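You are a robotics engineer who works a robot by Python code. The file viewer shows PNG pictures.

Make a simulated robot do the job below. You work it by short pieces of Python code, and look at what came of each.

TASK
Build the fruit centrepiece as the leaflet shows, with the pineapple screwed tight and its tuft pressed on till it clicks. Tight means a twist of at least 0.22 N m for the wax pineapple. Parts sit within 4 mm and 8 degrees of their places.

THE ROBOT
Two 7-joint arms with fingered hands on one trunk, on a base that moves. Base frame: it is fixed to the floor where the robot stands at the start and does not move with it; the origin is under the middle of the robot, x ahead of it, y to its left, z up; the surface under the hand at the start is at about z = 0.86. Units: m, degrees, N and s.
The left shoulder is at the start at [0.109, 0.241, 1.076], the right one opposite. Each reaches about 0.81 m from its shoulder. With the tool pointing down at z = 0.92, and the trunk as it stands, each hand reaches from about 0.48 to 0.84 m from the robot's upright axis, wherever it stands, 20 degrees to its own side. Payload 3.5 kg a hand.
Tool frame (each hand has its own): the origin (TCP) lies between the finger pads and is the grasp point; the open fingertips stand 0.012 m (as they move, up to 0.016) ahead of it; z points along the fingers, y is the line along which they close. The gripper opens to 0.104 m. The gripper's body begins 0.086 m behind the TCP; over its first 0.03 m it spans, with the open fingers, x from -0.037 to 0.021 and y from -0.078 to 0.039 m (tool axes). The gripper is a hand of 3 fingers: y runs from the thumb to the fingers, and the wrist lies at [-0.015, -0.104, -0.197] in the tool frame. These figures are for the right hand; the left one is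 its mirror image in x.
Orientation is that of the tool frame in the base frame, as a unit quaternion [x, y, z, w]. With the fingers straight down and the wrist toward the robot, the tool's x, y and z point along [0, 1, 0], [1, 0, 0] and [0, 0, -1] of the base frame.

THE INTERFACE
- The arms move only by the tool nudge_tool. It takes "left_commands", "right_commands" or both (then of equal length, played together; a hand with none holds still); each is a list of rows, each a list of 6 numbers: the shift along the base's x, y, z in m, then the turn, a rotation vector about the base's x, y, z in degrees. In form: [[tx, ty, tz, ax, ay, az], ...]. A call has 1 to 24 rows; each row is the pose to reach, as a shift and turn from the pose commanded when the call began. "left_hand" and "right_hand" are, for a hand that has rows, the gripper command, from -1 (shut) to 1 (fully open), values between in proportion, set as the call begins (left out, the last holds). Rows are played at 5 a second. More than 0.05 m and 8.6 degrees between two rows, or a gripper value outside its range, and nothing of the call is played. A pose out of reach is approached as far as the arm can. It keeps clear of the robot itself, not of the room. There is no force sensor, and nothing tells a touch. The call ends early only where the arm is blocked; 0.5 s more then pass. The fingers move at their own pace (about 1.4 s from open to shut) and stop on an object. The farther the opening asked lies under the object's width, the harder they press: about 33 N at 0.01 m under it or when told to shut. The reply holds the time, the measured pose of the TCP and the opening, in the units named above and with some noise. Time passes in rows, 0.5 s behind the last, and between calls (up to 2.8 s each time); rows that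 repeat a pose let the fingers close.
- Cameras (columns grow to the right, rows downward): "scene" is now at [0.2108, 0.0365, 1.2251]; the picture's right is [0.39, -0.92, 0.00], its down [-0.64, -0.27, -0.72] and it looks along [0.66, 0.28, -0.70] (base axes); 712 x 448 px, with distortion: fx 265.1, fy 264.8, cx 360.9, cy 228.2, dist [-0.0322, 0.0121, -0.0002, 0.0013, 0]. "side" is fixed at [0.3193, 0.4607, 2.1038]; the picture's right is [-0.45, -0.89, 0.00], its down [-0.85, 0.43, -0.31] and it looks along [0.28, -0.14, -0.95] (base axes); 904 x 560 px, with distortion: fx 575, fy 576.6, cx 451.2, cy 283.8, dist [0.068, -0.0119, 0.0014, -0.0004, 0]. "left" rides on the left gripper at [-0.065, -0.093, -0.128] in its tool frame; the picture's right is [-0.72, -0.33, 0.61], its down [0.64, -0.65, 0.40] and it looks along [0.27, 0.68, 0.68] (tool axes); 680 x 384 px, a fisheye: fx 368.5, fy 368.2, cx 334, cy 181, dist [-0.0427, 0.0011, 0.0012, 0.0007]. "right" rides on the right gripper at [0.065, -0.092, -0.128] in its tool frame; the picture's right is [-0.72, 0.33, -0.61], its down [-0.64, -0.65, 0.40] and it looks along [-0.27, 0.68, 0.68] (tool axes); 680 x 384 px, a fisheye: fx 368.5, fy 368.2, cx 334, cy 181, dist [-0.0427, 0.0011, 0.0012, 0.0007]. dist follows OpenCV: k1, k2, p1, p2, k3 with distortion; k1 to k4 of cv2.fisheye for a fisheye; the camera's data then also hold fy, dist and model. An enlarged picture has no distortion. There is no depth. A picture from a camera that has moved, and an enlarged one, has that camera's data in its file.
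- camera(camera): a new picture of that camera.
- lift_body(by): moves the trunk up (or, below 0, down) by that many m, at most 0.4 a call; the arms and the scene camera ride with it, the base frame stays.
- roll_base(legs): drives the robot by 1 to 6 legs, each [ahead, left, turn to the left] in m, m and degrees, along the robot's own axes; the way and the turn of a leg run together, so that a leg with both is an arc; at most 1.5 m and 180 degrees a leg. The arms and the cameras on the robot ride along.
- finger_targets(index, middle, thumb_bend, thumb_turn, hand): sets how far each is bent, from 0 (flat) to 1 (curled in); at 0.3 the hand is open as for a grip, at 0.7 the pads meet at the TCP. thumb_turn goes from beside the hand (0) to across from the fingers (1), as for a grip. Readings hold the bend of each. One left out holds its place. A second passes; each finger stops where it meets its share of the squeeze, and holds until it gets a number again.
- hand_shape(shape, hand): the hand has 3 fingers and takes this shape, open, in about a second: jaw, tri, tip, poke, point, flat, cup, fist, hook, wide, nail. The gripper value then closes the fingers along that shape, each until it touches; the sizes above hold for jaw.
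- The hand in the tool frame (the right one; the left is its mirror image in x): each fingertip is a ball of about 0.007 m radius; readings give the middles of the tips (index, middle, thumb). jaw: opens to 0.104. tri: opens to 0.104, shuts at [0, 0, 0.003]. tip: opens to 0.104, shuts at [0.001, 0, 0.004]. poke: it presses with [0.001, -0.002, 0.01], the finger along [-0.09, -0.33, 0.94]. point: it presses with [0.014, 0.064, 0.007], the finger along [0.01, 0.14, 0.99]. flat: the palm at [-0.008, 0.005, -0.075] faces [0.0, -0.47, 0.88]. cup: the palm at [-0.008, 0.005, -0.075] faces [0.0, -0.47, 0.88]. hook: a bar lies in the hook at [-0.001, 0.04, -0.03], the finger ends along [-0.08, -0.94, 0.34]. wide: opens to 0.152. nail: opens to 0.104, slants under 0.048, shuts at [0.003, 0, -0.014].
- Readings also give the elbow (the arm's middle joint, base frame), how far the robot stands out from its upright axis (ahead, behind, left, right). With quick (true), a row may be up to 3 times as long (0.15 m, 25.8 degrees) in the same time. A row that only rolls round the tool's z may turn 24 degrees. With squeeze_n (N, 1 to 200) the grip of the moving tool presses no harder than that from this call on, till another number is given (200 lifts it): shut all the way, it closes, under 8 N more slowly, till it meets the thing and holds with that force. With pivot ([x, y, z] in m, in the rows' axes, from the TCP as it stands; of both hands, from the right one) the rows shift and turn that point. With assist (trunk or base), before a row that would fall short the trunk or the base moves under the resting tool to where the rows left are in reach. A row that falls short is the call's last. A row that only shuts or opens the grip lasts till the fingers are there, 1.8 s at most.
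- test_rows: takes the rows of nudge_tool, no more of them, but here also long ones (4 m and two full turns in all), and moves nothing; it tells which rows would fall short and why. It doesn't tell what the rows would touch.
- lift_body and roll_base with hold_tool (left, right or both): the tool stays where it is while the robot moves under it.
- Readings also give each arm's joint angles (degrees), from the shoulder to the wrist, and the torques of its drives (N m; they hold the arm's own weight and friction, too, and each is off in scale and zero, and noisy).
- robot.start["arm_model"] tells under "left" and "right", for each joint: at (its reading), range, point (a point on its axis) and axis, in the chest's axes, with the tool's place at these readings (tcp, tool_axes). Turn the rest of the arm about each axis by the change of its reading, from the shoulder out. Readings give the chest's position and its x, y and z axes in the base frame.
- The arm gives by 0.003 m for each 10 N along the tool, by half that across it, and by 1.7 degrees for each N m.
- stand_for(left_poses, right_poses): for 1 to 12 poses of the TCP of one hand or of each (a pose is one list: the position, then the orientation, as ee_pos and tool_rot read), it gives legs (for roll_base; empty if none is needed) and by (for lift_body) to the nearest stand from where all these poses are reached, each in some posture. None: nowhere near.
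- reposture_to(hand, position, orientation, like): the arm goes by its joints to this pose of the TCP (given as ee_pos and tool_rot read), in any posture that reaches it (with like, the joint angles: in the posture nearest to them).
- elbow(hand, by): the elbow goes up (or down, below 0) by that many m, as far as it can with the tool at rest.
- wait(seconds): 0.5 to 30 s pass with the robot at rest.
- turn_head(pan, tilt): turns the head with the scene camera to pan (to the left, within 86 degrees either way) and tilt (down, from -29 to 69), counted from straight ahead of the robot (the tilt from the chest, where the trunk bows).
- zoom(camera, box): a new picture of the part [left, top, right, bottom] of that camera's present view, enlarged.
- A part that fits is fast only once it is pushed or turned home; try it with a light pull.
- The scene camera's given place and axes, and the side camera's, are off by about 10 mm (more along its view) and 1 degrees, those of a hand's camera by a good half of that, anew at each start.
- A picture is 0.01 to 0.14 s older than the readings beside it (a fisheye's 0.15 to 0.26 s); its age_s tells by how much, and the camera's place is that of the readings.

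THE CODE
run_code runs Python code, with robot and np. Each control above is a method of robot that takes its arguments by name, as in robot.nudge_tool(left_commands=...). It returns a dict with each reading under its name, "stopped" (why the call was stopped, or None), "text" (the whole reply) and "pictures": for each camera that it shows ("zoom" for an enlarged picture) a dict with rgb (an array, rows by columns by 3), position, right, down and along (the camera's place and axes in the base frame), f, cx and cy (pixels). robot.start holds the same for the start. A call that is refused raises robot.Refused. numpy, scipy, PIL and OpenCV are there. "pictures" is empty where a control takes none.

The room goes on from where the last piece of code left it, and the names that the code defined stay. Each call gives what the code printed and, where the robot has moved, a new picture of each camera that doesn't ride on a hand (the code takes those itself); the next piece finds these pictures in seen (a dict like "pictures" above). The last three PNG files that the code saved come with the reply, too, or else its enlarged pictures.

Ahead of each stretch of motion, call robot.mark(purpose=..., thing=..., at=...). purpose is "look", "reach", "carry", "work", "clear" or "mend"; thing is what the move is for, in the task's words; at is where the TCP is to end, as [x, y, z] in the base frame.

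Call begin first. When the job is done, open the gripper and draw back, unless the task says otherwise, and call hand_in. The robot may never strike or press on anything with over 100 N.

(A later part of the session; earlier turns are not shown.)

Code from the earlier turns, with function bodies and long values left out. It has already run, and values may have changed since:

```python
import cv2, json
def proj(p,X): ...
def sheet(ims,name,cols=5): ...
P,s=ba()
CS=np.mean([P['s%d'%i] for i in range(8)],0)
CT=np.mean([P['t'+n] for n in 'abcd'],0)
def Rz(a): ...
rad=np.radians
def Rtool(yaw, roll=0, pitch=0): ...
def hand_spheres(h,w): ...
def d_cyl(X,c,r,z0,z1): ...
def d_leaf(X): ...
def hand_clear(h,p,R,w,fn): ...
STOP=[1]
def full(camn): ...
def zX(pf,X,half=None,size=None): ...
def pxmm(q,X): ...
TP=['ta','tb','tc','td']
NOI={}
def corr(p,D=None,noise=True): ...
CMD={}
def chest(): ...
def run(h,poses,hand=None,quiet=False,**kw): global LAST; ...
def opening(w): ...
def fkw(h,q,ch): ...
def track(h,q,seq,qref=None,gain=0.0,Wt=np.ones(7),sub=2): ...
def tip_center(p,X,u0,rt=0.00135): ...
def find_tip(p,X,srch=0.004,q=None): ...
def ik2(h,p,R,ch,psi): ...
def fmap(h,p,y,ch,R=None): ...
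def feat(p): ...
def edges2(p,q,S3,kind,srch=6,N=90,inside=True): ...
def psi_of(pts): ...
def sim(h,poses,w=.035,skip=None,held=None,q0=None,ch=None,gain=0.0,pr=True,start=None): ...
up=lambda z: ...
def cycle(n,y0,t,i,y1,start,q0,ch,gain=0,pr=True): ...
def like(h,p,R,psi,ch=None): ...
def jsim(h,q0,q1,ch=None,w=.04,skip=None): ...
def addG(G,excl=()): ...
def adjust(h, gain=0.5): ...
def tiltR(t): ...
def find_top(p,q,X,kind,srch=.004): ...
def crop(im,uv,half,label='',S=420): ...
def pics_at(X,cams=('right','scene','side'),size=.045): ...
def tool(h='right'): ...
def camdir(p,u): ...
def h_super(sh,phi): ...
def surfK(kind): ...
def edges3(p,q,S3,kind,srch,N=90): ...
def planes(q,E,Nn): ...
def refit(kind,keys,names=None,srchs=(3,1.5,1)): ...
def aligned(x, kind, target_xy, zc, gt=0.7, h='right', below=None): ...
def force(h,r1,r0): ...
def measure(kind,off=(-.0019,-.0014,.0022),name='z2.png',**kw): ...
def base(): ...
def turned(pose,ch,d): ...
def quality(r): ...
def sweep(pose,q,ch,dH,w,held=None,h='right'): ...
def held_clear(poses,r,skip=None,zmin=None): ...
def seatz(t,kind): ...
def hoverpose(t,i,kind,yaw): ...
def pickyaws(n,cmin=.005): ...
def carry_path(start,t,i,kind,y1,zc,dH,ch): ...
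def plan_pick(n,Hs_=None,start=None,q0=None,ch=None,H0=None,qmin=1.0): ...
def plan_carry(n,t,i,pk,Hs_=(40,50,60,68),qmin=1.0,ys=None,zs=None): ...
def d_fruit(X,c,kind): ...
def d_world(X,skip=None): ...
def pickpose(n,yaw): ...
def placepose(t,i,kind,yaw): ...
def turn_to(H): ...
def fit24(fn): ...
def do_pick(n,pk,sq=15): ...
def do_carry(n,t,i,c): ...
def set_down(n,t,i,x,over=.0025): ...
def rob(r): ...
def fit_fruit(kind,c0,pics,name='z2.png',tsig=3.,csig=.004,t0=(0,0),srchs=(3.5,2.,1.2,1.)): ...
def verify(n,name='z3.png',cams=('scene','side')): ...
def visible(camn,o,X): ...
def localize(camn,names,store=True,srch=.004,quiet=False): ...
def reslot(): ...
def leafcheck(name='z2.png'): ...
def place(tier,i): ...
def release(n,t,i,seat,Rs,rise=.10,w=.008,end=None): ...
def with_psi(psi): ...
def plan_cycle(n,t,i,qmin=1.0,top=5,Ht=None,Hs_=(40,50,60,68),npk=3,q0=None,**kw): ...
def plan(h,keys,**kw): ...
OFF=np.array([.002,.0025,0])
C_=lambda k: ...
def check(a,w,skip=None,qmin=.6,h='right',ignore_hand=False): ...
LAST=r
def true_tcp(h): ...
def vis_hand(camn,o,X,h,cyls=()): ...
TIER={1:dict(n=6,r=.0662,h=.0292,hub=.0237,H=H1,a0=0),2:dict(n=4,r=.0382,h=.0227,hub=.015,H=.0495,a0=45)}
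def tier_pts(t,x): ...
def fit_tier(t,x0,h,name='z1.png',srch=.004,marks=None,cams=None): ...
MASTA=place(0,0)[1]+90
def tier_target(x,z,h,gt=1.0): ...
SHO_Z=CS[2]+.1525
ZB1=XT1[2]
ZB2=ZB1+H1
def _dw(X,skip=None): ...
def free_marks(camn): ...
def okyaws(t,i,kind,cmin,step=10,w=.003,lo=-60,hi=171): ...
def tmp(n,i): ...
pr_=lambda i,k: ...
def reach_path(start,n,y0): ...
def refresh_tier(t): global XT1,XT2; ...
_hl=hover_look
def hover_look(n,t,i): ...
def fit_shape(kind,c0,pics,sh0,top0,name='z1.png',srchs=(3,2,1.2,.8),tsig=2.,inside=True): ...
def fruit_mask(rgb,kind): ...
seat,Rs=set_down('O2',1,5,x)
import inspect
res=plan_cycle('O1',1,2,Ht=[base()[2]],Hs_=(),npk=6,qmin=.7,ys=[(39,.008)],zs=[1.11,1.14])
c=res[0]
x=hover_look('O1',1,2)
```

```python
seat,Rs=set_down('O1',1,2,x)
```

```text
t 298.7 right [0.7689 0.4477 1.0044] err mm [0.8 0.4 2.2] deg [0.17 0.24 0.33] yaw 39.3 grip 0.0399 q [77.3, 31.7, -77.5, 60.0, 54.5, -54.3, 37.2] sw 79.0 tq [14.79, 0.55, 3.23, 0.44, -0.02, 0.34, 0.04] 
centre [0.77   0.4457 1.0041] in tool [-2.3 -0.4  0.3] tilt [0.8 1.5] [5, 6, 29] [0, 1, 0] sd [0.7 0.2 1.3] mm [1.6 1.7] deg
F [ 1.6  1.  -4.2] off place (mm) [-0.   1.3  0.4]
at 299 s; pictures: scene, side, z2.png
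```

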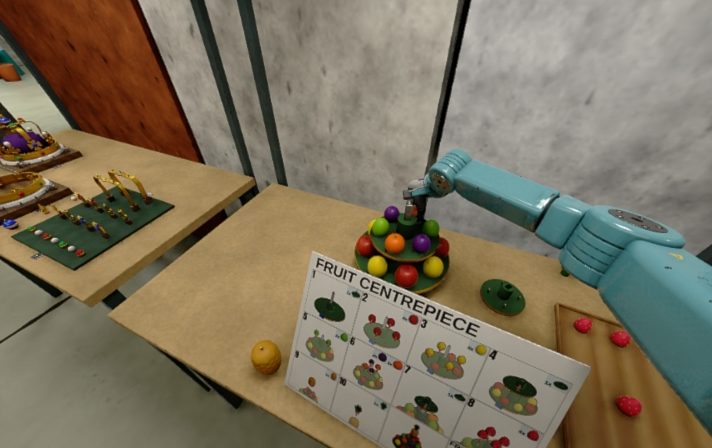

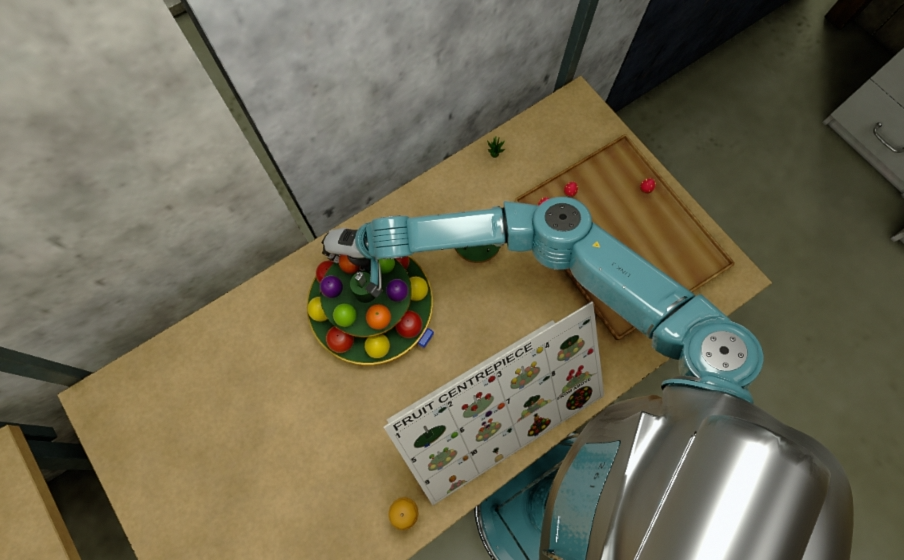

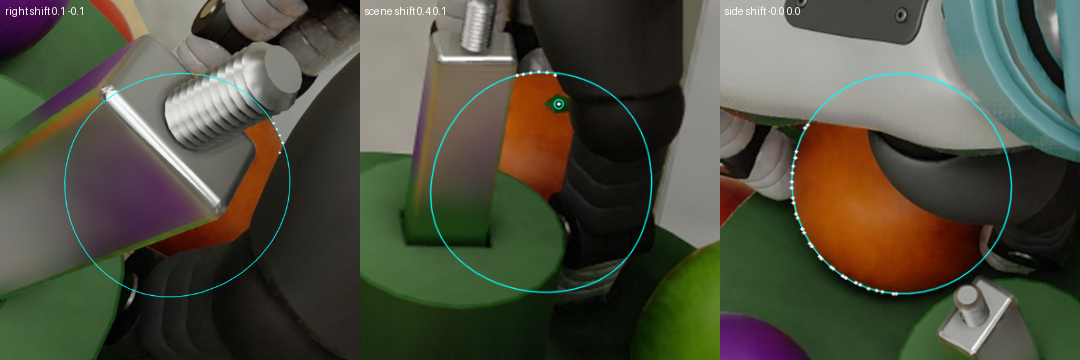

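```python
pf=full('right'); z=zX(pf,np.r_[CS[:2],1.088],size=150)
from PIL import Image
Image.fromarray(z['rgb']).save('z1.png'); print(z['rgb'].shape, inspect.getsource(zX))
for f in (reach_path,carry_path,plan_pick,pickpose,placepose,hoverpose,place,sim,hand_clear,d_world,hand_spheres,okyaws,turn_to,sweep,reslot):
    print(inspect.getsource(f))
```

```text
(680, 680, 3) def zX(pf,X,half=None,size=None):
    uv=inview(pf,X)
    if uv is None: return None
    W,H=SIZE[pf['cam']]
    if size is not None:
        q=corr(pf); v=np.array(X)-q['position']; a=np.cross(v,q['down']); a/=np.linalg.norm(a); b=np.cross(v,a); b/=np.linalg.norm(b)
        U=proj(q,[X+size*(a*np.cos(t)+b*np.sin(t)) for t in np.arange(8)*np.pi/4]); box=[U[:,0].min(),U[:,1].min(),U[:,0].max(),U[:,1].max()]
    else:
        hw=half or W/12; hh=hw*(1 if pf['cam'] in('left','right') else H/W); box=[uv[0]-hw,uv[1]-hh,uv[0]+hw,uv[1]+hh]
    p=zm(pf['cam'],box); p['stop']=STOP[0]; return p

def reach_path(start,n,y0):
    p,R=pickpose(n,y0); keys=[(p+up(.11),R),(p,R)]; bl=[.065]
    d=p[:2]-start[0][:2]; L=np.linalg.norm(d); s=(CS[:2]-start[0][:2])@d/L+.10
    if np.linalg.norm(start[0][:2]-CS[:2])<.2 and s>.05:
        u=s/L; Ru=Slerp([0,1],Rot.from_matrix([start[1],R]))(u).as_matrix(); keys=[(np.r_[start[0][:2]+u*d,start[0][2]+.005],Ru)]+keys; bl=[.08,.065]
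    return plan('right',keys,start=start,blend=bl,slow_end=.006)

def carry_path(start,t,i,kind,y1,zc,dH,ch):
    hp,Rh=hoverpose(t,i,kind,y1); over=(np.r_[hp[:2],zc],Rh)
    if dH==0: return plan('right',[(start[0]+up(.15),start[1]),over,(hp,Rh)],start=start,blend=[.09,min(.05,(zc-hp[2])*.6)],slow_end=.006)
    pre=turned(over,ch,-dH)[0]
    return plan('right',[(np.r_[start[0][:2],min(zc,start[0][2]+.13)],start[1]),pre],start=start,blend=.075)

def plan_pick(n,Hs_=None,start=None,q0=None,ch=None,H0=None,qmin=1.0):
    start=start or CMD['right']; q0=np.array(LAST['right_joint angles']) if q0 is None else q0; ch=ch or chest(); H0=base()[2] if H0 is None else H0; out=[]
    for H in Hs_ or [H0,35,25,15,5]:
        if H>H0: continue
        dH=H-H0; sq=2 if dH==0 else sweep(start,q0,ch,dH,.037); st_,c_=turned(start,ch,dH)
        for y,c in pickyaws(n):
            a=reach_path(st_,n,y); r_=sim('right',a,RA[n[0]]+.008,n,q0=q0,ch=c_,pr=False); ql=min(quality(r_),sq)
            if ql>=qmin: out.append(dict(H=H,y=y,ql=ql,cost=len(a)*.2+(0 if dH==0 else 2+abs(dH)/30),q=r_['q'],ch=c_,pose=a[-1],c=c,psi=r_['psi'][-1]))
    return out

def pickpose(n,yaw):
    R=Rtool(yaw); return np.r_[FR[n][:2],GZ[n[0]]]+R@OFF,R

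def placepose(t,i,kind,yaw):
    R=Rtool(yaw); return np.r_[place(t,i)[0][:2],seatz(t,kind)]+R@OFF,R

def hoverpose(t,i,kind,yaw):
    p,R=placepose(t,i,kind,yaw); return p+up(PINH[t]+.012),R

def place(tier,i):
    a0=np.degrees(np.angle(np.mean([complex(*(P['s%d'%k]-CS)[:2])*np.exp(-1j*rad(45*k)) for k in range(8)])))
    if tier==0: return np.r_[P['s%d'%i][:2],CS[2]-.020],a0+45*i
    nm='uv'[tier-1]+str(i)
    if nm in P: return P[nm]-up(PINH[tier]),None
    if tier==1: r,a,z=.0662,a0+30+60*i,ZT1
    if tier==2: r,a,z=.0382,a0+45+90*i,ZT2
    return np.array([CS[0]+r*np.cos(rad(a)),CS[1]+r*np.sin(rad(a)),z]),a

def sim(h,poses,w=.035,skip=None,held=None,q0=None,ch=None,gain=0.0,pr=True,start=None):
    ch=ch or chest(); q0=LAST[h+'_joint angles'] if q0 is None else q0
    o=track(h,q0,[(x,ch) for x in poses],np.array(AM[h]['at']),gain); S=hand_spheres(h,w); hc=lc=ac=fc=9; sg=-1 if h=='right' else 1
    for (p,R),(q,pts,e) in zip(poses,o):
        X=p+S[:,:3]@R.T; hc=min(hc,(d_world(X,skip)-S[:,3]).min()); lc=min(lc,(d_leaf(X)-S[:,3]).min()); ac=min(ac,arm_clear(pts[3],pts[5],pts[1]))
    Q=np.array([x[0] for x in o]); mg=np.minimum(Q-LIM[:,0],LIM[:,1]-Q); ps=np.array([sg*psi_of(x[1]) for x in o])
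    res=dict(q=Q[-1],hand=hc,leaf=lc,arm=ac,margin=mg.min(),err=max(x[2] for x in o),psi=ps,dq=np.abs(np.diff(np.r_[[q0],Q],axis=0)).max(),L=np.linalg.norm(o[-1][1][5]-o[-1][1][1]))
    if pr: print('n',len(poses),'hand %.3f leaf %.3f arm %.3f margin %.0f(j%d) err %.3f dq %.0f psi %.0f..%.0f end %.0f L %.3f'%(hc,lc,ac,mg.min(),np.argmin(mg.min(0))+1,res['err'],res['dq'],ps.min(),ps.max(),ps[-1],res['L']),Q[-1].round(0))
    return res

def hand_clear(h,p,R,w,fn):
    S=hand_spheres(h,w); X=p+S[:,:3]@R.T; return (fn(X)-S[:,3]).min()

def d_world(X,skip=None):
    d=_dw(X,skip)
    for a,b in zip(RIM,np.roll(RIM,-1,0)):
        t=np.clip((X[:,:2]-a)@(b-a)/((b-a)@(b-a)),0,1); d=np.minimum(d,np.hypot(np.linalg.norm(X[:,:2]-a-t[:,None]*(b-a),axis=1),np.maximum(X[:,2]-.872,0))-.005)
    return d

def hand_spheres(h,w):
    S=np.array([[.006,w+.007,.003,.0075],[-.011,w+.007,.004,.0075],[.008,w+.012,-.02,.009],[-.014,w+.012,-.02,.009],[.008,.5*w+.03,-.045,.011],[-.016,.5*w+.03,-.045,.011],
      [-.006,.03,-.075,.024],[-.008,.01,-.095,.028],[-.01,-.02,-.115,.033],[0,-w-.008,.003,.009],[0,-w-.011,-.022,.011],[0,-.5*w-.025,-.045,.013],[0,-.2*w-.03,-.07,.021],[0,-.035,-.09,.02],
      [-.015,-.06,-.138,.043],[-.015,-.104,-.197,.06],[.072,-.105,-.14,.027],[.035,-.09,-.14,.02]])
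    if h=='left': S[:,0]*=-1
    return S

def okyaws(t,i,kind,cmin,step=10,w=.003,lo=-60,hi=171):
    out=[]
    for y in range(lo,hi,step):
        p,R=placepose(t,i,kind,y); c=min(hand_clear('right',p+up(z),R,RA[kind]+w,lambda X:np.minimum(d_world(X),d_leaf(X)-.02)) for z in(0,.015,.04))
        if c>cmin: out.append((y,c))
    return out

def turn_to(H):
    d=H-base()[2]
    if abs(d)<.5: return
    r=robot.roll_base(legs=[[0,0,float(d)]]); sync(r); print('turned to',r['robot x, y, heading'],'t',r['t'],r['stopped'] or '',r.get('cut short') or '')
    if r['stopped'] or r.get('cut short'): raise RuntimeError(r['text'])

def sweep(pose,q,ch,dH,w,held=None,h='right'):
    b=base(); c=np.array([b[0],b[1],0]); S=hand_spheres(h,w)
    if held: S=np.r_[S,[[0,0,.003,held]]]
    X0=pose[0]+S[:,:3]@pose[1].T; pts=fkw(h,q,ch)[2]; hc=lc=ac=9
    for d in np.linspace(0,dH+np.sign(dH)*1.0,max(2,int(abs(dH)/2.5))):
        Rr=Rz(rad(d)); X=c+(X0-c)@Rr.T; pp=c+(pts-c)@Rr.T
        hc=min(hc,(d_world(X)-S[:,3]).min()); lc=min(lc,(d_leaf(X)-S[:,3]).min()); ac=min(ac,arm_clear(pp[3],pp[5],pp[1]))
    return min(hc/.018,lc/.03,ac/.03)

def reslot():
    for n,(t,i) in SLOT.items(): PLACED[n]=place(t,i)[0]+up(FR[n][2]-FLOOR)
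at 299 s; pictures: z1.png
```

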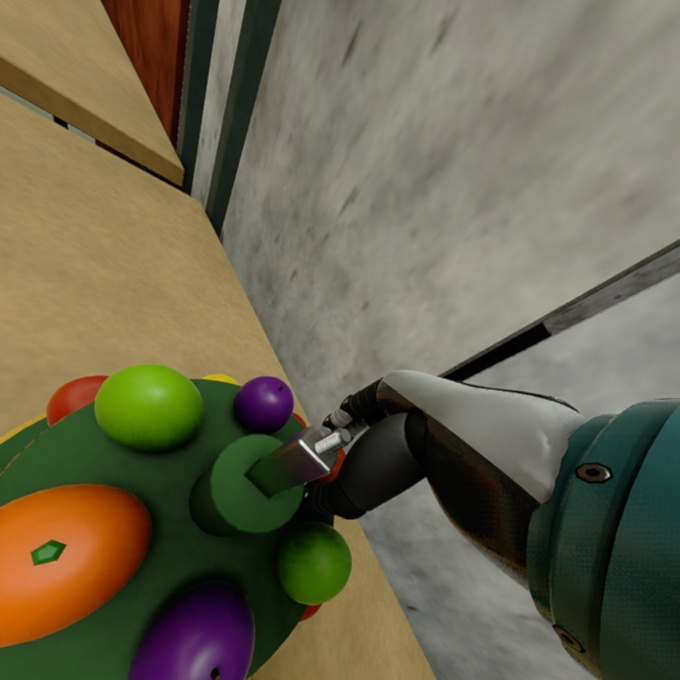

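```python
z=zX(pf,np.r_[CS[:2],1.088],size=.013); Image.fromarray(z['rgb']).save('z1.png'); STUDZ=z
release('O1',1,2,seat,Rs,rise=.105,w=.007); verify('O1')
```

```text
t 301.4 right [0.769  0.4464 1.1087] err mm [ 1.  -0.8 -1. ] deg [0.07 0.29 0.33] yaw 39.3 grip 0.0542 q [87.1, 33.7, -75.3, 64.6, 59.7, -65.8, 34.9] sw 77.0 tq [17.75, 0.04, 5.19, 0.49, -0.27, 0.7, 0.04] 
scene shift [-0.3  0.   0.1] [-0.01 -0.02 -0.  ] pins {'tb': 0.1, 'tc': 0.1, 'td': 0.3}
O1 off (mm) [-0.3  1.1  0.5] tilt [ 0.2 -0.1] [34, 63] [1, 1] sd [0.4 0.2 0.6] mm [0.5 0.6] deg
at 301 s; pictures: scene, side, z1.png, z3.png
```

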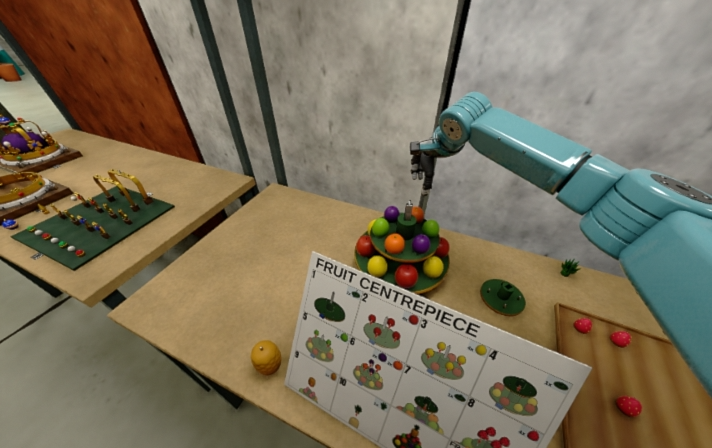

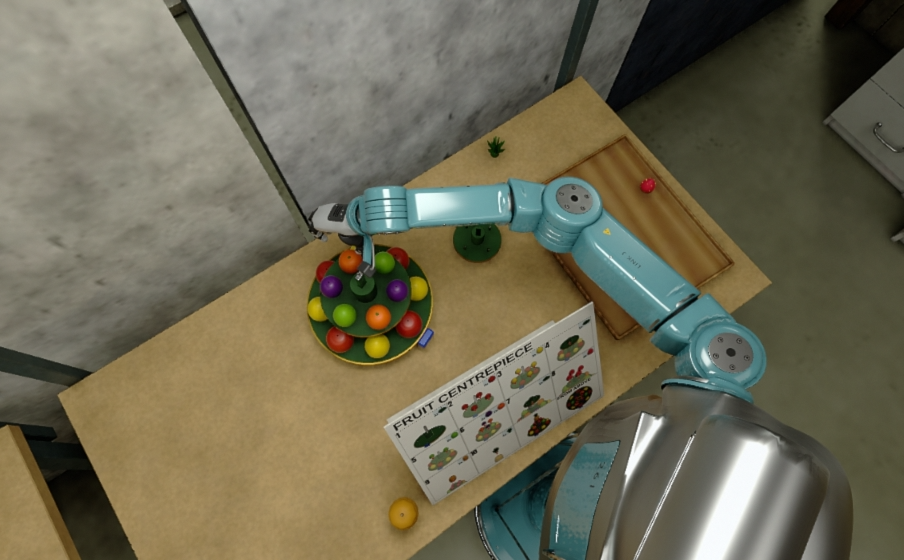

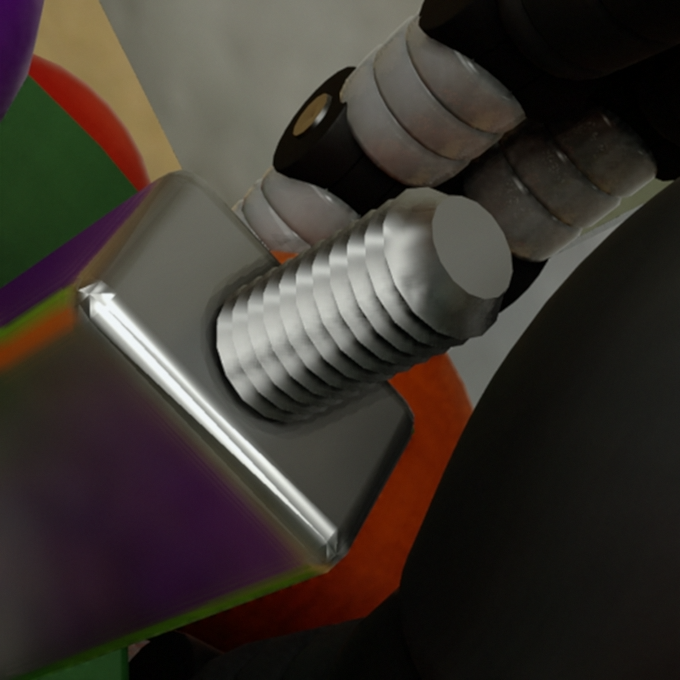

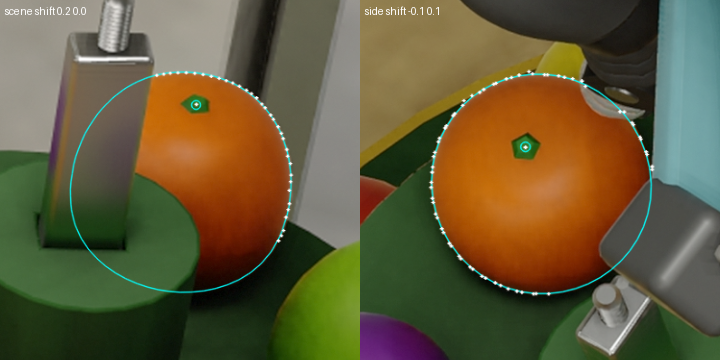

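```python
print({k:np.round(v,4).tolist() for k,v in P.items()}); print(CT,CS,ZB1,ZB2,SHO_Z,MASTA,TP,OFF)
xt=fit_tier(2,np.r_[CT[:2],.859,0,0,rad(-31.6)],None,cams=['scene','side'])
print(xt[:3],np.degrees(xt[3:]))
```

```text
{'A1': [0.7797, -0.2518, 0.9227], 'A2': [0.6871, -0.1082, 0.9226], 'A3': [0.5526, -0.191, 0.9227], 'A4': [0.4625, -0.1257, 0.9226], 'O1': [0.7652, -0.1694, 0.9074], 'O2': [0.602, -0.0355, 0.9073], 'P1': [0.6058, -0.2647, 0.9145], 'P2': [0.4548, -0.051, 0.9141], 'lefti': [0.5097, 0.236, 1.1969], 'leftm': [0.5107, 0.2538, 1.1954], 'leftt': [0.393, 0.2421, 1.1981], 'lfL': [0.4284, 0.5135, 1.1257], 'lfR': [0.4585, 0.0939, 1.1258], 'm0': [0.4679, 0.7425, 0.8881], 'm1': [0.4088, 0.7719, 0.8882], 'm2': [0.4046, 0.8377, 0.8883], 'm3': [0.4597, 0.8742, 0.8882], 'm4': [0.5188, 0.8448, 0.8882], 'm5': [0.5228, 0.7788, 0.8882], 'pp': [0.2918, 0.5572, 0.9462], 'righti': [0.5884, -0.1953, 1.1555], 'rightt': [0.4706, -0.2012, 1.157], 's0': [0.6162, 0.3919, 0.93], 's1': [0.6789, 0.3453, 0.93], 's2': [0.7563, 0.3569, 0.93], 's3': [0.8027, 0.4197, 0.9299], 's4': [0.7913, 0.497, 0.93], 's5': [0.7285, 0.5435, 0.93], 's6': [0.6512, 0.532, 0.93], 's7': [0.6047, 0.4692, 0.93], 'stud': [0.7043, 0.444, 1.0952], 'ta': [0.783, 0.1691, 0.8818], 'tb': [0.755, 0.1231, 0.8818], 'tc': [0.709, 0.1512, 0.8817], 'tc1': [1.0315, -0.2858, 0.8593], 'td': [0.7372, 0.1971, 0.8817], 'tha': [0.7562, 0.1605, 0.9081], 'thb': [0.7504, 0.151, 0.9082], 'thc': [0.7358, 0.1597, 0.9082], 'thd': [0.7416, 0.1691, 0.9081], 'u1': [0.7372, 0.3869, 1.0036], 'u2': [0.77, 0.4444, 1.0035], 'u3': [0.7367, 0.5016, 1.0035], 'u4': [0.6705, 0.5013, 1.0036], 'u5': [0.6376, 0.4438, 1.0037], 'u0': [0.671, 0.3866, 1.0037]}
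[0.746  0.1601 0.8817] [0.7037 0.4444 0.93  ] 0.9743981346692738 1.036098134669274 1.082488817297043 -59.03872907924412 ['ta', 'tb', 'tc', 'td'] [0.002  0.0025 0.    ]
res {'sch0': 0.04, 'sch1': 0.22, 'sch2': 0.04, 'sch3': 0.19, 'sih1': 0.16, 'sih2': 0.07, 'sih3': 0.18} handcam [0. 0. 0.] [0. 0. 0.]
bottom - axis (mm) [  42.63 -284.36] z 0.8585 tilt [0.29 0.06] turn err 27.64 sd [0.23 0.13 0.26] [0.3  0.24 0.12]
[0.7464 0.1601 0.8585] [  0.2933   0.0645 -31.401 ]
at 301 s; pictures: z1.png
```

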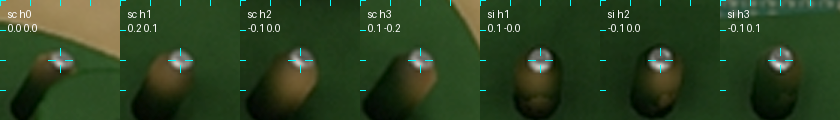

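```python
def mast_ims(c=CS,a=MASTA,cams=('scene','side','right'),size=.02):
    ims=[]
    for cam in cams:
        pf=full(cam); z=zX(pf,np.r_[c[:2],1.085],size=size)
        if z is None: continue
        q=corr(z); im=z['rgb'].copy(); B=np.array([[.008,.005],[-.008,.005],[-.008,-.005],[.008,-.005]])@Rz(rad(a))[:2,:2].T+c[:2]
        for X in [np.c_[B,np.full(4,SHO_Z)],np.c_[c[0]+.0018*np.cos(np.arange(24)/24*2*np.pi),c[1]+.0018*np.sin(np.arange(24)/24*2*np.pi),np.full(24,1.0955)]]:
            cv2.polylines(im,[np.round(proj(q,X)*16).astype(np.int32)],True,(0,255,255),1,cv2.LINE_AA,4)
        ims.append(crop(im,proj(q,np.r_[c[:2],1.085]),pxmm(q,np.r_[c[:2],1.085])*18,cam,420))
    return ims
ims=mast_ims(); sheet(ims,'z1.png',len(ims))
gz=.8585+.0495-.009
for y0 in (20,35,50,60,75,90):
    R=Rtool(y0); p=np.r_[xt[:2],gz]+R@OFF
    st=CMD['right']; a=plan('right',[(np.r_[p[:2],st[0][2]+.0],R),(p,R)],blend=.13,slow_end=.006)
    print('yaw',y0); r1=sim('right',a,.024,'top')
    R2=Rtool(y0-27.6); p2=np.r_[CS[:2],1.0955+.012+.0405]+R2@OFF
    b=plan('right',[(np.r_[p[:2],1.18],R),(np.r_[p2[:2],1.18],R2),(p2,R2)],start=(p,R),blend=[.12,.02],slow_end=.006)
    r2=sim('right',b,.015,'top',q0=r1['q'])
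    r3=sim('right',[(p2-up(z),R2) for z in np.linspace(0,.0715,6)],.015,'top',q0=r2['q'])
```

```text
yaw 20
n 15 hand 0.022 leaf 0.129 arm 0.100 margin 34(j4) err 0.000 dq 9 psi 78..105 end 105 L 0.426 [ 59.  74. -86.  97.  34. -43.  75.]
n 18 hand 0.035 leaf 0.133 arm 0.111 margin 10(j6) err 0.000 dq 9 psi 77..104 end 78 L 0.510 [  92.   22.  -77.   69.   46. -102.   87.]
n 6 hand 0.003 leaf 0.159 arm 0.091 margin 13(j6) err 0.000 dq 1 psi 78..79 end 79 L 0.509 [ 85.  23. -79.  70.  43. -96.  91.]
yaw 35
n 15 hand 0.022 leaf 0.122 arm 0.100 margin 37(j4) err 0.000 dq 8 psi 78..107 end 107 L 0.437 [ 58.  75. -86.  94.  45. -31.  52.]
n 18 hand 0.035 leaf 0.127 arm 0.110 margin 18(j6) err 0.000 dq 9 psi 77..106 end 78 L 0.492 [ 91.  28. -76.  76.  48. -95.  76.]
n 6 hand 0.003 leaf 0.154 arm 0.089 margin 20(j6) err 0.000 dq 1 psi 78..80 end 80 L 0.490 [ 84.  28. -79.  77.  44. -89.  80.]
yaw 50
n 15 hand 0.022 leaf 0.124 arm 0.100 margin 42(j4) err 0.000 dq 8 psi 78..107 end 107 L 0.454 [ 58.  76. -85.  89.  70. -24.  15.]
n 18 hand 0.035 leaf 0.128 arm 0.107 margin 26(j6) err 0.000 dq 11 psi 76..106 end 77 L 0.480 [ 90.  32. -75.  80.  51. -86.  63.]
n 6 hand 0.003 leaf 0.142 arm 0.087 margin 29(j6) err 0.000 dq 1 psi 77..79 end 79 L 0.479 [ 83.  33. -77.  81.  46. -80.  67.]
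yaw 60
n 15 hand 0.022 leaf 0.129 arm 0.100 margin 46(j4) err 0.000 dq 10 psi 78..107 end 107 L 0.467 [ 56.  75. -82.  85.  93. -24. -16.]
n 18 hand 0.035 leaf 0.134 arm 0.107 margin 31(j6) err 0.000 dq 12 psi 76..106 end 77 L 0.477 [ 90.  35. -74.  81.  55. -81.  54.]
n 6 hand 0.003 leaf 0.138 arm 0.088 margin 34(j6) err 0.000 dq 1 psi 77..79 end 79 L 0.475 [ 83.  36. -77.  82.  50. -74.  57.]
yaw 75
n 16 hand 0.022 leaf 0.146 arm 0.100 margin 49(j5) err 0.000 dq 14 psi 78..104 end 104 L 0.491 [ 53.  72. -76.  77. 115. -34. -51.]
n 18 hand 0.035 leaf 0.150 arm 0.108 margin 39(j6) err 0.000 dq 12 psi 75..103 end 77 L 0.479 [ 89.  38. -74.  81.  63. -73.  37.]
n 6 hand 0.003 leaf 0.138 arm 0.089 margin 42(j6) err 0.000 dq 2 psi 77..79 end 79 L 0.477 [ 82.  38. -76.  81.  58. -65.  39.]
yaw 90
n 16 hand 0.022 leaf 0.171 arm 0.100 margin 42(j5) err 0.000 dq 15 psi 78..99 end 99 L 0.515 [ 52.  68. -70.  67. 122. -48. -72.]
n 18 hand 0.035 leaf 0.176 arm 0.108 margin 39(j6) err 0.000 dq 11 psi 73..99 end 76 L 0.490 [ 89.  39. -73.  77.  73. -67.  17.]
n 6 hand 0.003 leaf 0.146 arm 0.090 margin 48(j6) err 0.000 dq 2 psi 76..79 end 79 L 0.488 [ 82.  40. -75.  78.  69. -60.  18.]
at 301 s; pictures: z1.png
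```

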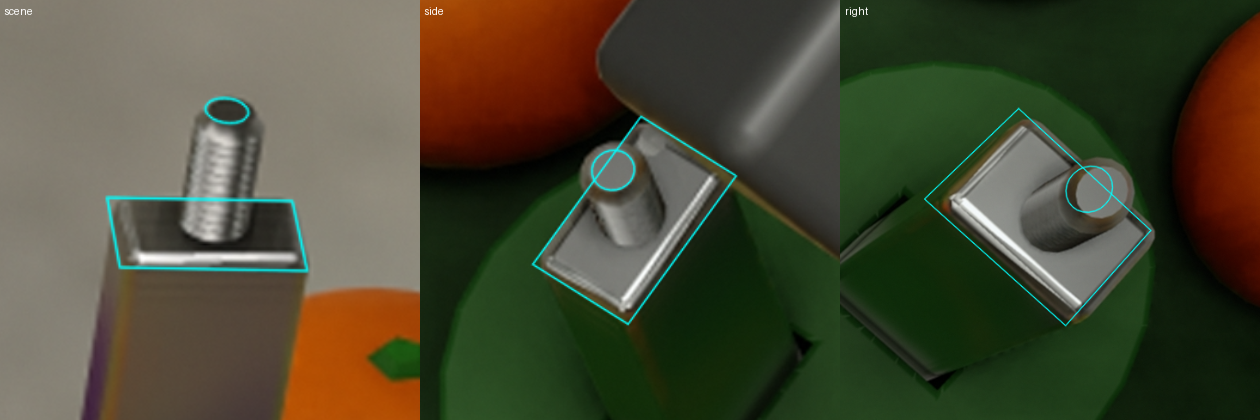

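```python
def vis_at(o,X,pose,q,h='right',own=False,w=.015,cyls=(),ch=None):
    d=o-X; L=np.linalg.norm(d); ts=np.arange(.008,L-.04,.003); Y=X+ts[:,None]*d/L
    for c,r_,z0,z1 in cyls:
        if (d_cyl(Y,c,r_,z0,z1)<.002).any(): return False
    if (d_leaf(Y)<.002).any(): return False
    pt,Rt=pose; S=hand_spheres(h,w); S[-3,3]=.048; S[-2,3]=.017; S[-1,3]=.011
    if own: S=S[:-2]
    C=pt+S[:,:3]@Rt.T; r=S[:,3]+.002
    pts=fkw(h,q,ch or chest())[2]; u=np.linspace(0,1,12)[:,None]
    if not own: C=np.r_[C,pts[1]+u*(pts[3]-pts[1]),pts[3]+u*(pts[5]-pts[3])]; r=np.r_[r,np.full(24,.047)]
    return bool((np.linalg.norm(Y[:,None]-C[None],axis=2)>r).all())
oS=corr(full('scene'))['position']; oD=corr(full('side'))['position']; print(oS,oD)
for y0 in (35,50,60,70,80,90,100):
    R=Rtool(y0); p=np.r_[xt[:2],gz]+R@OFF
    st=CMD['right']; a=plan('right',[(np.r_[p[:2],st[0][2]+.0],R),(p,R)],blend=.13,slow_end=.006); r1=sim('right',a,.024,'top',pr=False)
    R2=Rtool(y0-27.6); p2=np.r_[CS[:2],SHO_Z+.003+.0405]+R2@OFF
    b=plan('right',[(np.r_[p[:2],1.18],R),(np.r_[p2[:2],1.18],R2),(p2,R2)],start=(p,R),blend=[.12,.02],slow_end=.006); r2=sim('right',b,.015,'top',q0=r1['q'],pr=False)
    xx=np.r_[CS[:2],SHO_Z+.003,0,0,rad(MASTA)]; X=tier_pts(2,xx); cy=[(xx[:3],.015,xx[2],xx[2]+.0495)]
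    print(y0,{c:[k for k in range(4) if vis_at(o,X[k],(p2,R2),r2['q'],own=c=='right',cyls=cy)] for c,o in [('scene',oS),('side',oD),('right',p2+R2@[.065,-.092,-.128])]})
```

```text
[0.2005 0.2743 1.4677] [0.3191 0.4575 2.1028]
35 {'scene': [1, 2, 3], 'side': [1], 'right': [1, 2]}
50 {'scene': [0, 1, 2, 3], 'side': [1], 'right': [1, 2, 3]}
60 {'scene': [0, 1, 2, 3], 'side': [1, 2], 'right': [1, 2, 3]}
70 {'scene': [1, 2, 3], 'side': [1, 2], 'right': [1, 2, 3]}
80 {'scene': [1, 2, 3], 'side': [1, 2, 3], 'right': [1, 2, 3]}
90 {'scene': [1, 2, 3], 'side': [1, 2, 3], 'right': [2, 3]}
100 {'scene': [2, 3], 'side': [2, 3], 'right': [2, 3]}
at 301 s; pictures: none, as the robot has not moved
```

```python
SC_NOI=NOI[('scene',STOP[0])].copy()
y0=80; R=Rtool(y0); p=np.r_[xt[:2],gz]+R@np.array([.002,.0015,0])
robot.mark(purpose='reach',thing='top tier',at=p.tolist())
st=CMD['right']; a=plan('right',[(np.r_[p[:2],st[0][2]],R),(p,R)],blend=.12,slow_end=.006); check(a,.024,'top')
run('right',a+[a[-1]],hand=opening(.050))
localize('right',TP,store=False); print('true tcp - hub',(R.T@(true_tcp('right')-np.r_[xt[:2],gz])*1000).round(1),LAST['right_fingertips'])
ims=[]
for cam in ('right','scene'):
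    z=zX(full(cam),np.r_[xt[:2],gz],size=.05); ims.append(cv2.resize(z['rgb'],(560,int(560*z['rgb'].shape[0]/z['rgb'].shape[1]))))
H=max(i.shape[0] for i in ims); Image.fromarray(np.hstack([np.pad(i,((0,H-i.shape[0]),(0,0),(0,0))) for i in ims])).save('z1.png')
```

```text
n 16 hand 0.022 leaf 0.153 arm 0.100 margin 45(j5) err 0.000 dq 15 psi 78..102 end 102 L 0.499 [ 52.  71. -74.  74. 119. -38. -59.]
t 305.0 right [0.7467 0.1606 0.8975] err mm [ 2.  -1.3 -1.5] deg [0.12 0.1  0.24] yaw 80.2 grip 0.0496 q [52.9, 71.3, -74.3, 73.6, 119.9, -38.6, -60.2] sw 100.0 tq [10.34, 6.77, 5.12, -0.2, 0.16, 0.43, 0.13] 
right shift [-0.2  0.3 -0.6] [-0. -0. -0.] pins {'tc': 0.2, 'td': 0.2}
true tcp - hub [-0.1 -0.2  1.4] [[0.006, 0.032, 0.0042], [-0.0115, 0.032, 0.003], [-0.0003, -0.0329, 0.0031]]
at 305 s; pictures: scene, side, z1.png
```

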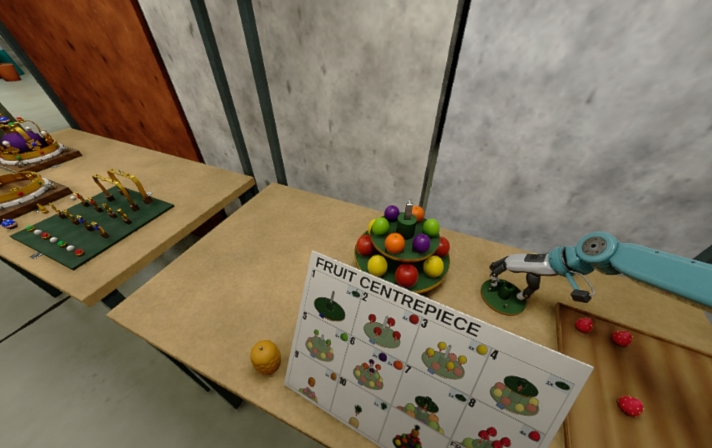

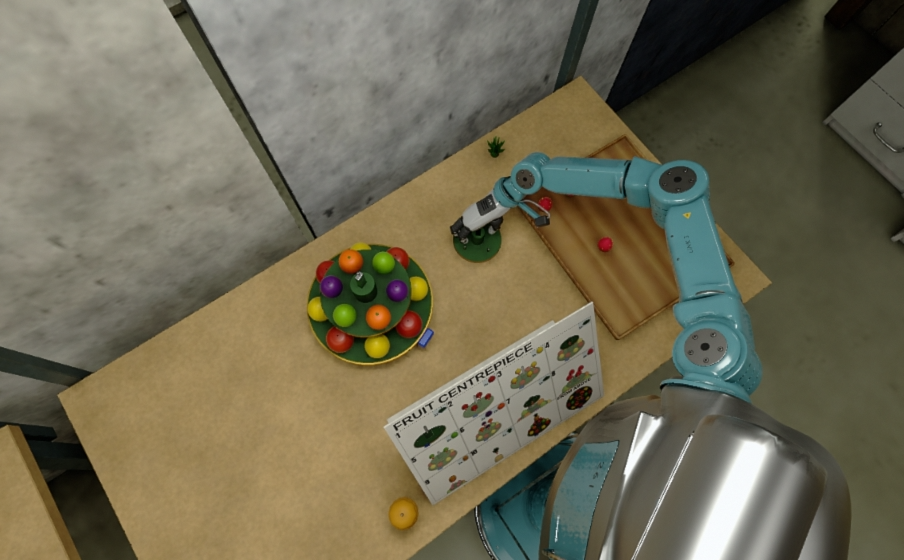

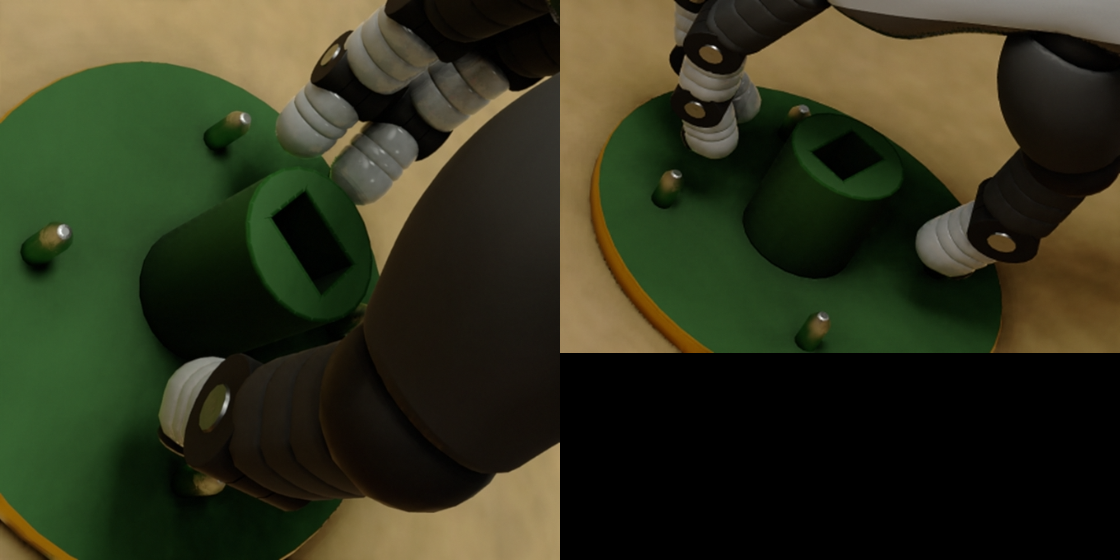

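```python
run('right',[CMD['right']],hand=-1,squeeze_n=25,quiet=True); print('grip',LAST['right_grip_width'],LAST['right_fingertips'])
assert .015<LAST['right_grip_width']<.033
NOI['scene',STOP[0]]=SC_NOI
xg=fit_tier(2,xt,'right',name='z2.png'); print(xg[:3]-xt[:3],np.degrees(xg[3:]-xt[3:]))
p2,R2=tier_target(xg,1.0955+.010,'right',gt=0); p1,R1=CMD['right']
robot.mark(purpose='carry',thing='top tier',at=(p2-up(1.1055-ZB2)).tolist())
b=plan('right',[(np.r_[p1[:2],1.175],R1),(np.r_[p2[:2],1.175],R2),(p2,R2)],blend=[.12,.02],slow_end=.006); check(b,.015,'top')
# clearance of the carried plate
L=(np.c_[.056*np.cos(np.arange(24)*.2618),.056*np.sin(np.arange(24)*.2618),np.zeros(24)]); L=np.r_[L,L*.5,[[0,0,0]]]+xg[:3]; Lt=(L-p1)@R1
print([round(float(d_world(p_+Lt@R_.T,'top').min()),3) for p_,R_ in b])
run('right',b+[b[-1]])
NOI['scene',STOP[0]]=SC_NOI
x=fit_tier(2,np.r_[CS[:2],1.1055,0,0,rad(MASTA)],'right')
```

```text
grip 0.0244 [[0.0064, 0.0174, 0.0032], [-0.0114, 0.0164, 0.0038], [0.0007, -0.0219, 0.0034]]
res {'rih1': 0.09, 'rih2': 0.07, 'rih3': 0.03, 'sch0': 0.03, 'sch1': 0.08, 'sch2': 0.17, 'sch3': 0.07, 'sih1': 0.12, 'sih2': 0.14} handcam [-1.   0.9 -0.5] [-0.19  0.02  0.18]
bottom - axis (mm) [  42.77 -286.86] z 0.8586 tilt [-0.48 -0.7 ] turn err 27.08 sd [0.27 0.12 0.29] [0.24 0.25 0.12]
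[ 0.0001 -0.0025  0.0001] [-0.7783 -0.7605 -0.5575]
n 18 hand 0.035 leaf 0.158 arm 0.106 margin 42(j6) err 0.000 dq 12 psi 75..102 end 77 L 0.483 [ 90.  38. -74.  79.  66. -70.  30.]
[0.007, 0.034, 0.072, 0.113, 0.136, 0.154, 0.153, 0.146, 0.13, 0.113, 0.08, 0.05, 0.039, 0.039, 0.039, 0.027, 0.015, 0.01]
t 310.7 right [0.7069 0.4476 1.1459] err mm [ 2.8 -1.5  0. ] deg [0.25 0.04 0.25] yaw 53.2 grip 0.0207 q [88.0, 38.3, -71.8, 79.4, 65.5, -70.4, 28.8] sw 76.0 tq [16.28, 0.58, 5.67, 0.28, -0.33, 0.9, 0.11] 
res {'rih1': 0.05, 'rih2': 0.05, 'rih3': 0.07, 'sch1': 0.12, 'sch2': 0.08, 'sch3': 0.11, 'sih1': 0.14, 'sih2': 0.17, 'sih3': 0.57} handcam [0.3 0.4 0.3] [-0.08 -0.02 -0.11]
bottom - axis (mm) [2.56 1.46] z 1.1061 tilt [-1.36 -0.21] turn err -0.50 sd [0.2  0.13 0.17] [0.22 0.28 0.17]
at 311 s; pictures: scene, side, z2.png, z1.png
```

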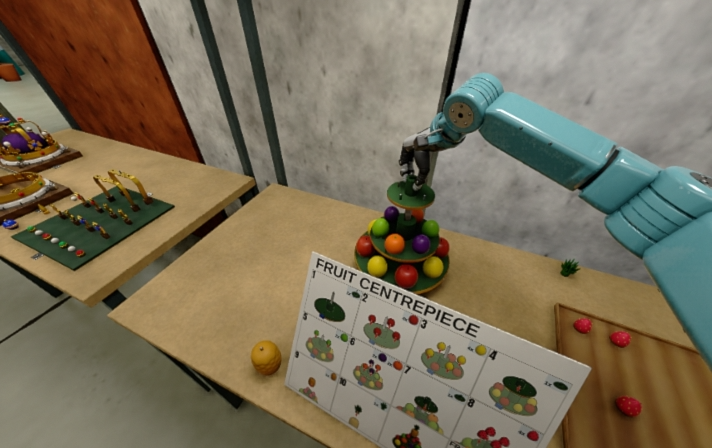

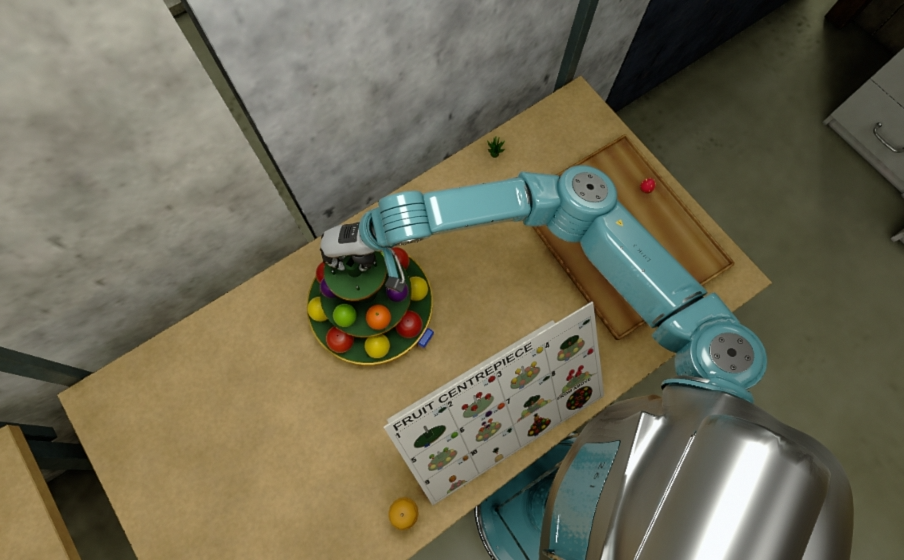

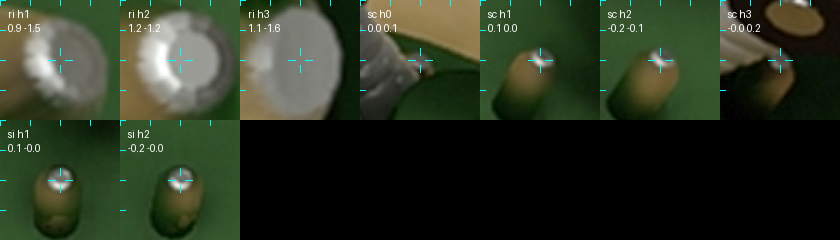

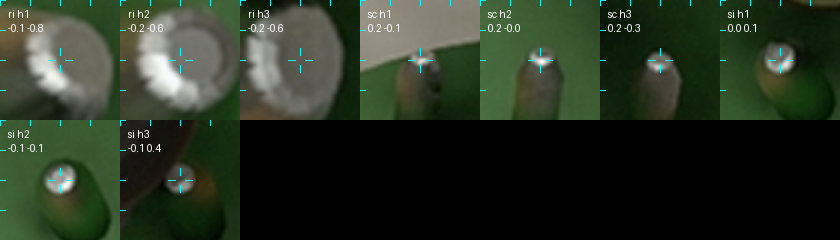

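```python
pa,Ra=tier_target(x,SHO_Z+.003,'right'); dz=x[2]-(SHO_Z+.003)
run('right',[(pa+up(z),Ra) for z in (dz-.003,dz-.007,dz-.012,.004,.001,0,0)])
NOI['scene',STOP[0]]=SC_NOI; r_free=LAST
x=fit_tier(2,np.r_[CS[:2],SHO_Z+.003,0,0,rad(MASTA)],'right')
```

```text
t 312.4 right [0.703  0.4455 1.1247] err mm [ 1.4 -1.2 -0.7] deg [ 0.17 -0.01  0.22] yaw 53.6 grip 0.0207 q [85.0, 39.9, -71.7, 81.7, 64.1, -67.5, 29.8] sw 77.0 tq [16.94, 0.27, 5.96, 0.02, -0.27, 0.85, 0.05] 
res {'rih1': 0.03, 'rih2': 0.02, 'rih3': 0.04, 'sch1': 0.03, 'sch2': 0.24, 'sch3': 0.08, 'sih1': 0.08, 'sih2': 0.14} handcam [0.1 0.7 1.7] [-0.06  0.   -0.03]
bottom - axis (mm) [-0.36  0.19] z 1.0857 tilt [-0.15 -0.15] turn err 0.02 sd [0.22 0.14 0.19] [0.22 0.28 0.17]
at 312 s; pictures: scene, side, z1.png
```

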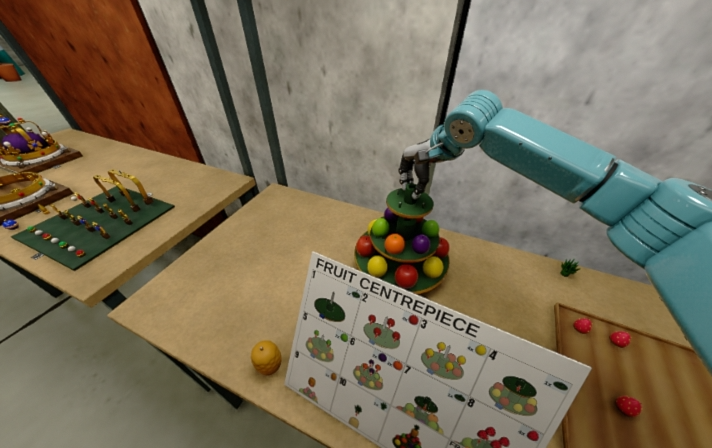

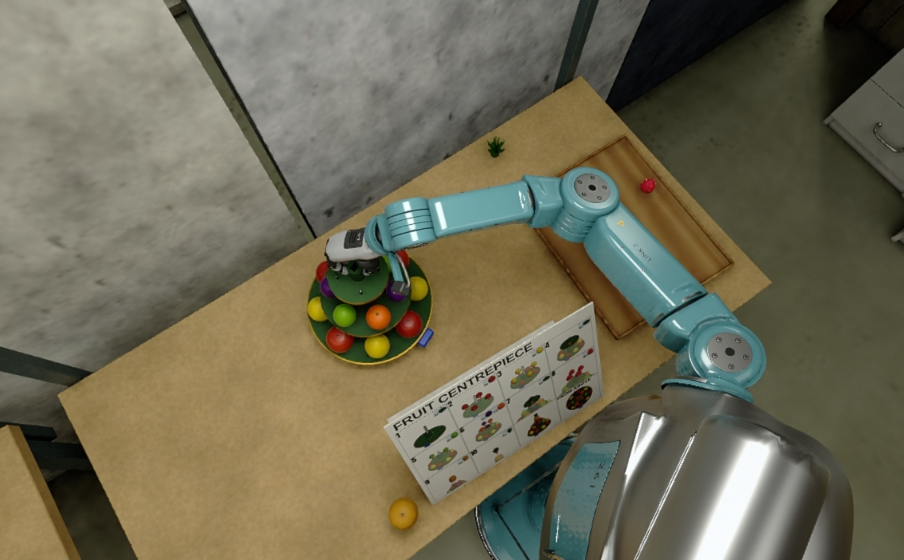

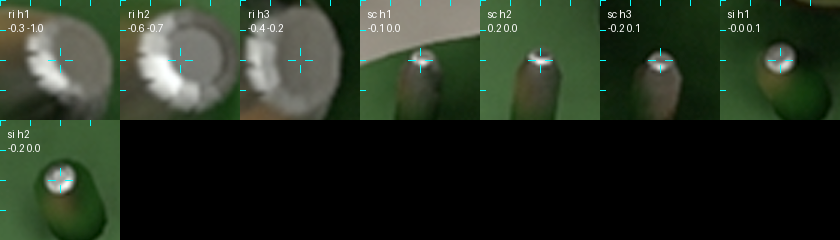

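```python
pa,Ra=tier_target(x,SHO_Z,'right',gt=.5)
run('right',[(pa+up(z),Ra) for z in (.0015,0,-.002,-.0045,-.007,-.007)]); print('F',force('right',LAST,r_free).round(2))
NOI['scene',STOP[0]]=SC_NOI
x=fit_tier(2,np.r_[CS[:2],SHO_Z-.006,0,0,rad(MASTA)],'right')
```

```text
t 313.8 right [0.7042 0.4453 1.1157] err mm [ 2.2 -1.1  0.6] deg [-0.05 -0.15  0.24] yaw 53.6 grip 0.0207 q [85.1, 40.2, -73.4, 81.8, 64.2, -65.9, 30.4] sw 76.0 tq [16.07, 0.8, 6.08, 0.7, -0.27, 0.94, 0.12] 
F [-2.41 -2.75 -1.21  0.76 -0.52 -0.13]
res {'rih1': 0.02, 'rih2': 0.05, 'rih3': 0.08, 'sch1': 0.06, 'sch2': 0.03, 'sch3': 0.35, 'sih1': 0.08, 'sih2': 0.14} handcam [-0.5  0.2  1.7] [-0.01  0.01  0.13]
bottom - axis (mm) [-0.08  0.3 ] z 1.0765 tilt [ 0.06 -0.23] turn err -0.03 sd [0.22 0.14 0.2 ] [0.22 0.28 0.16]
at 314 s; pictures: scene, side, z1.png
```

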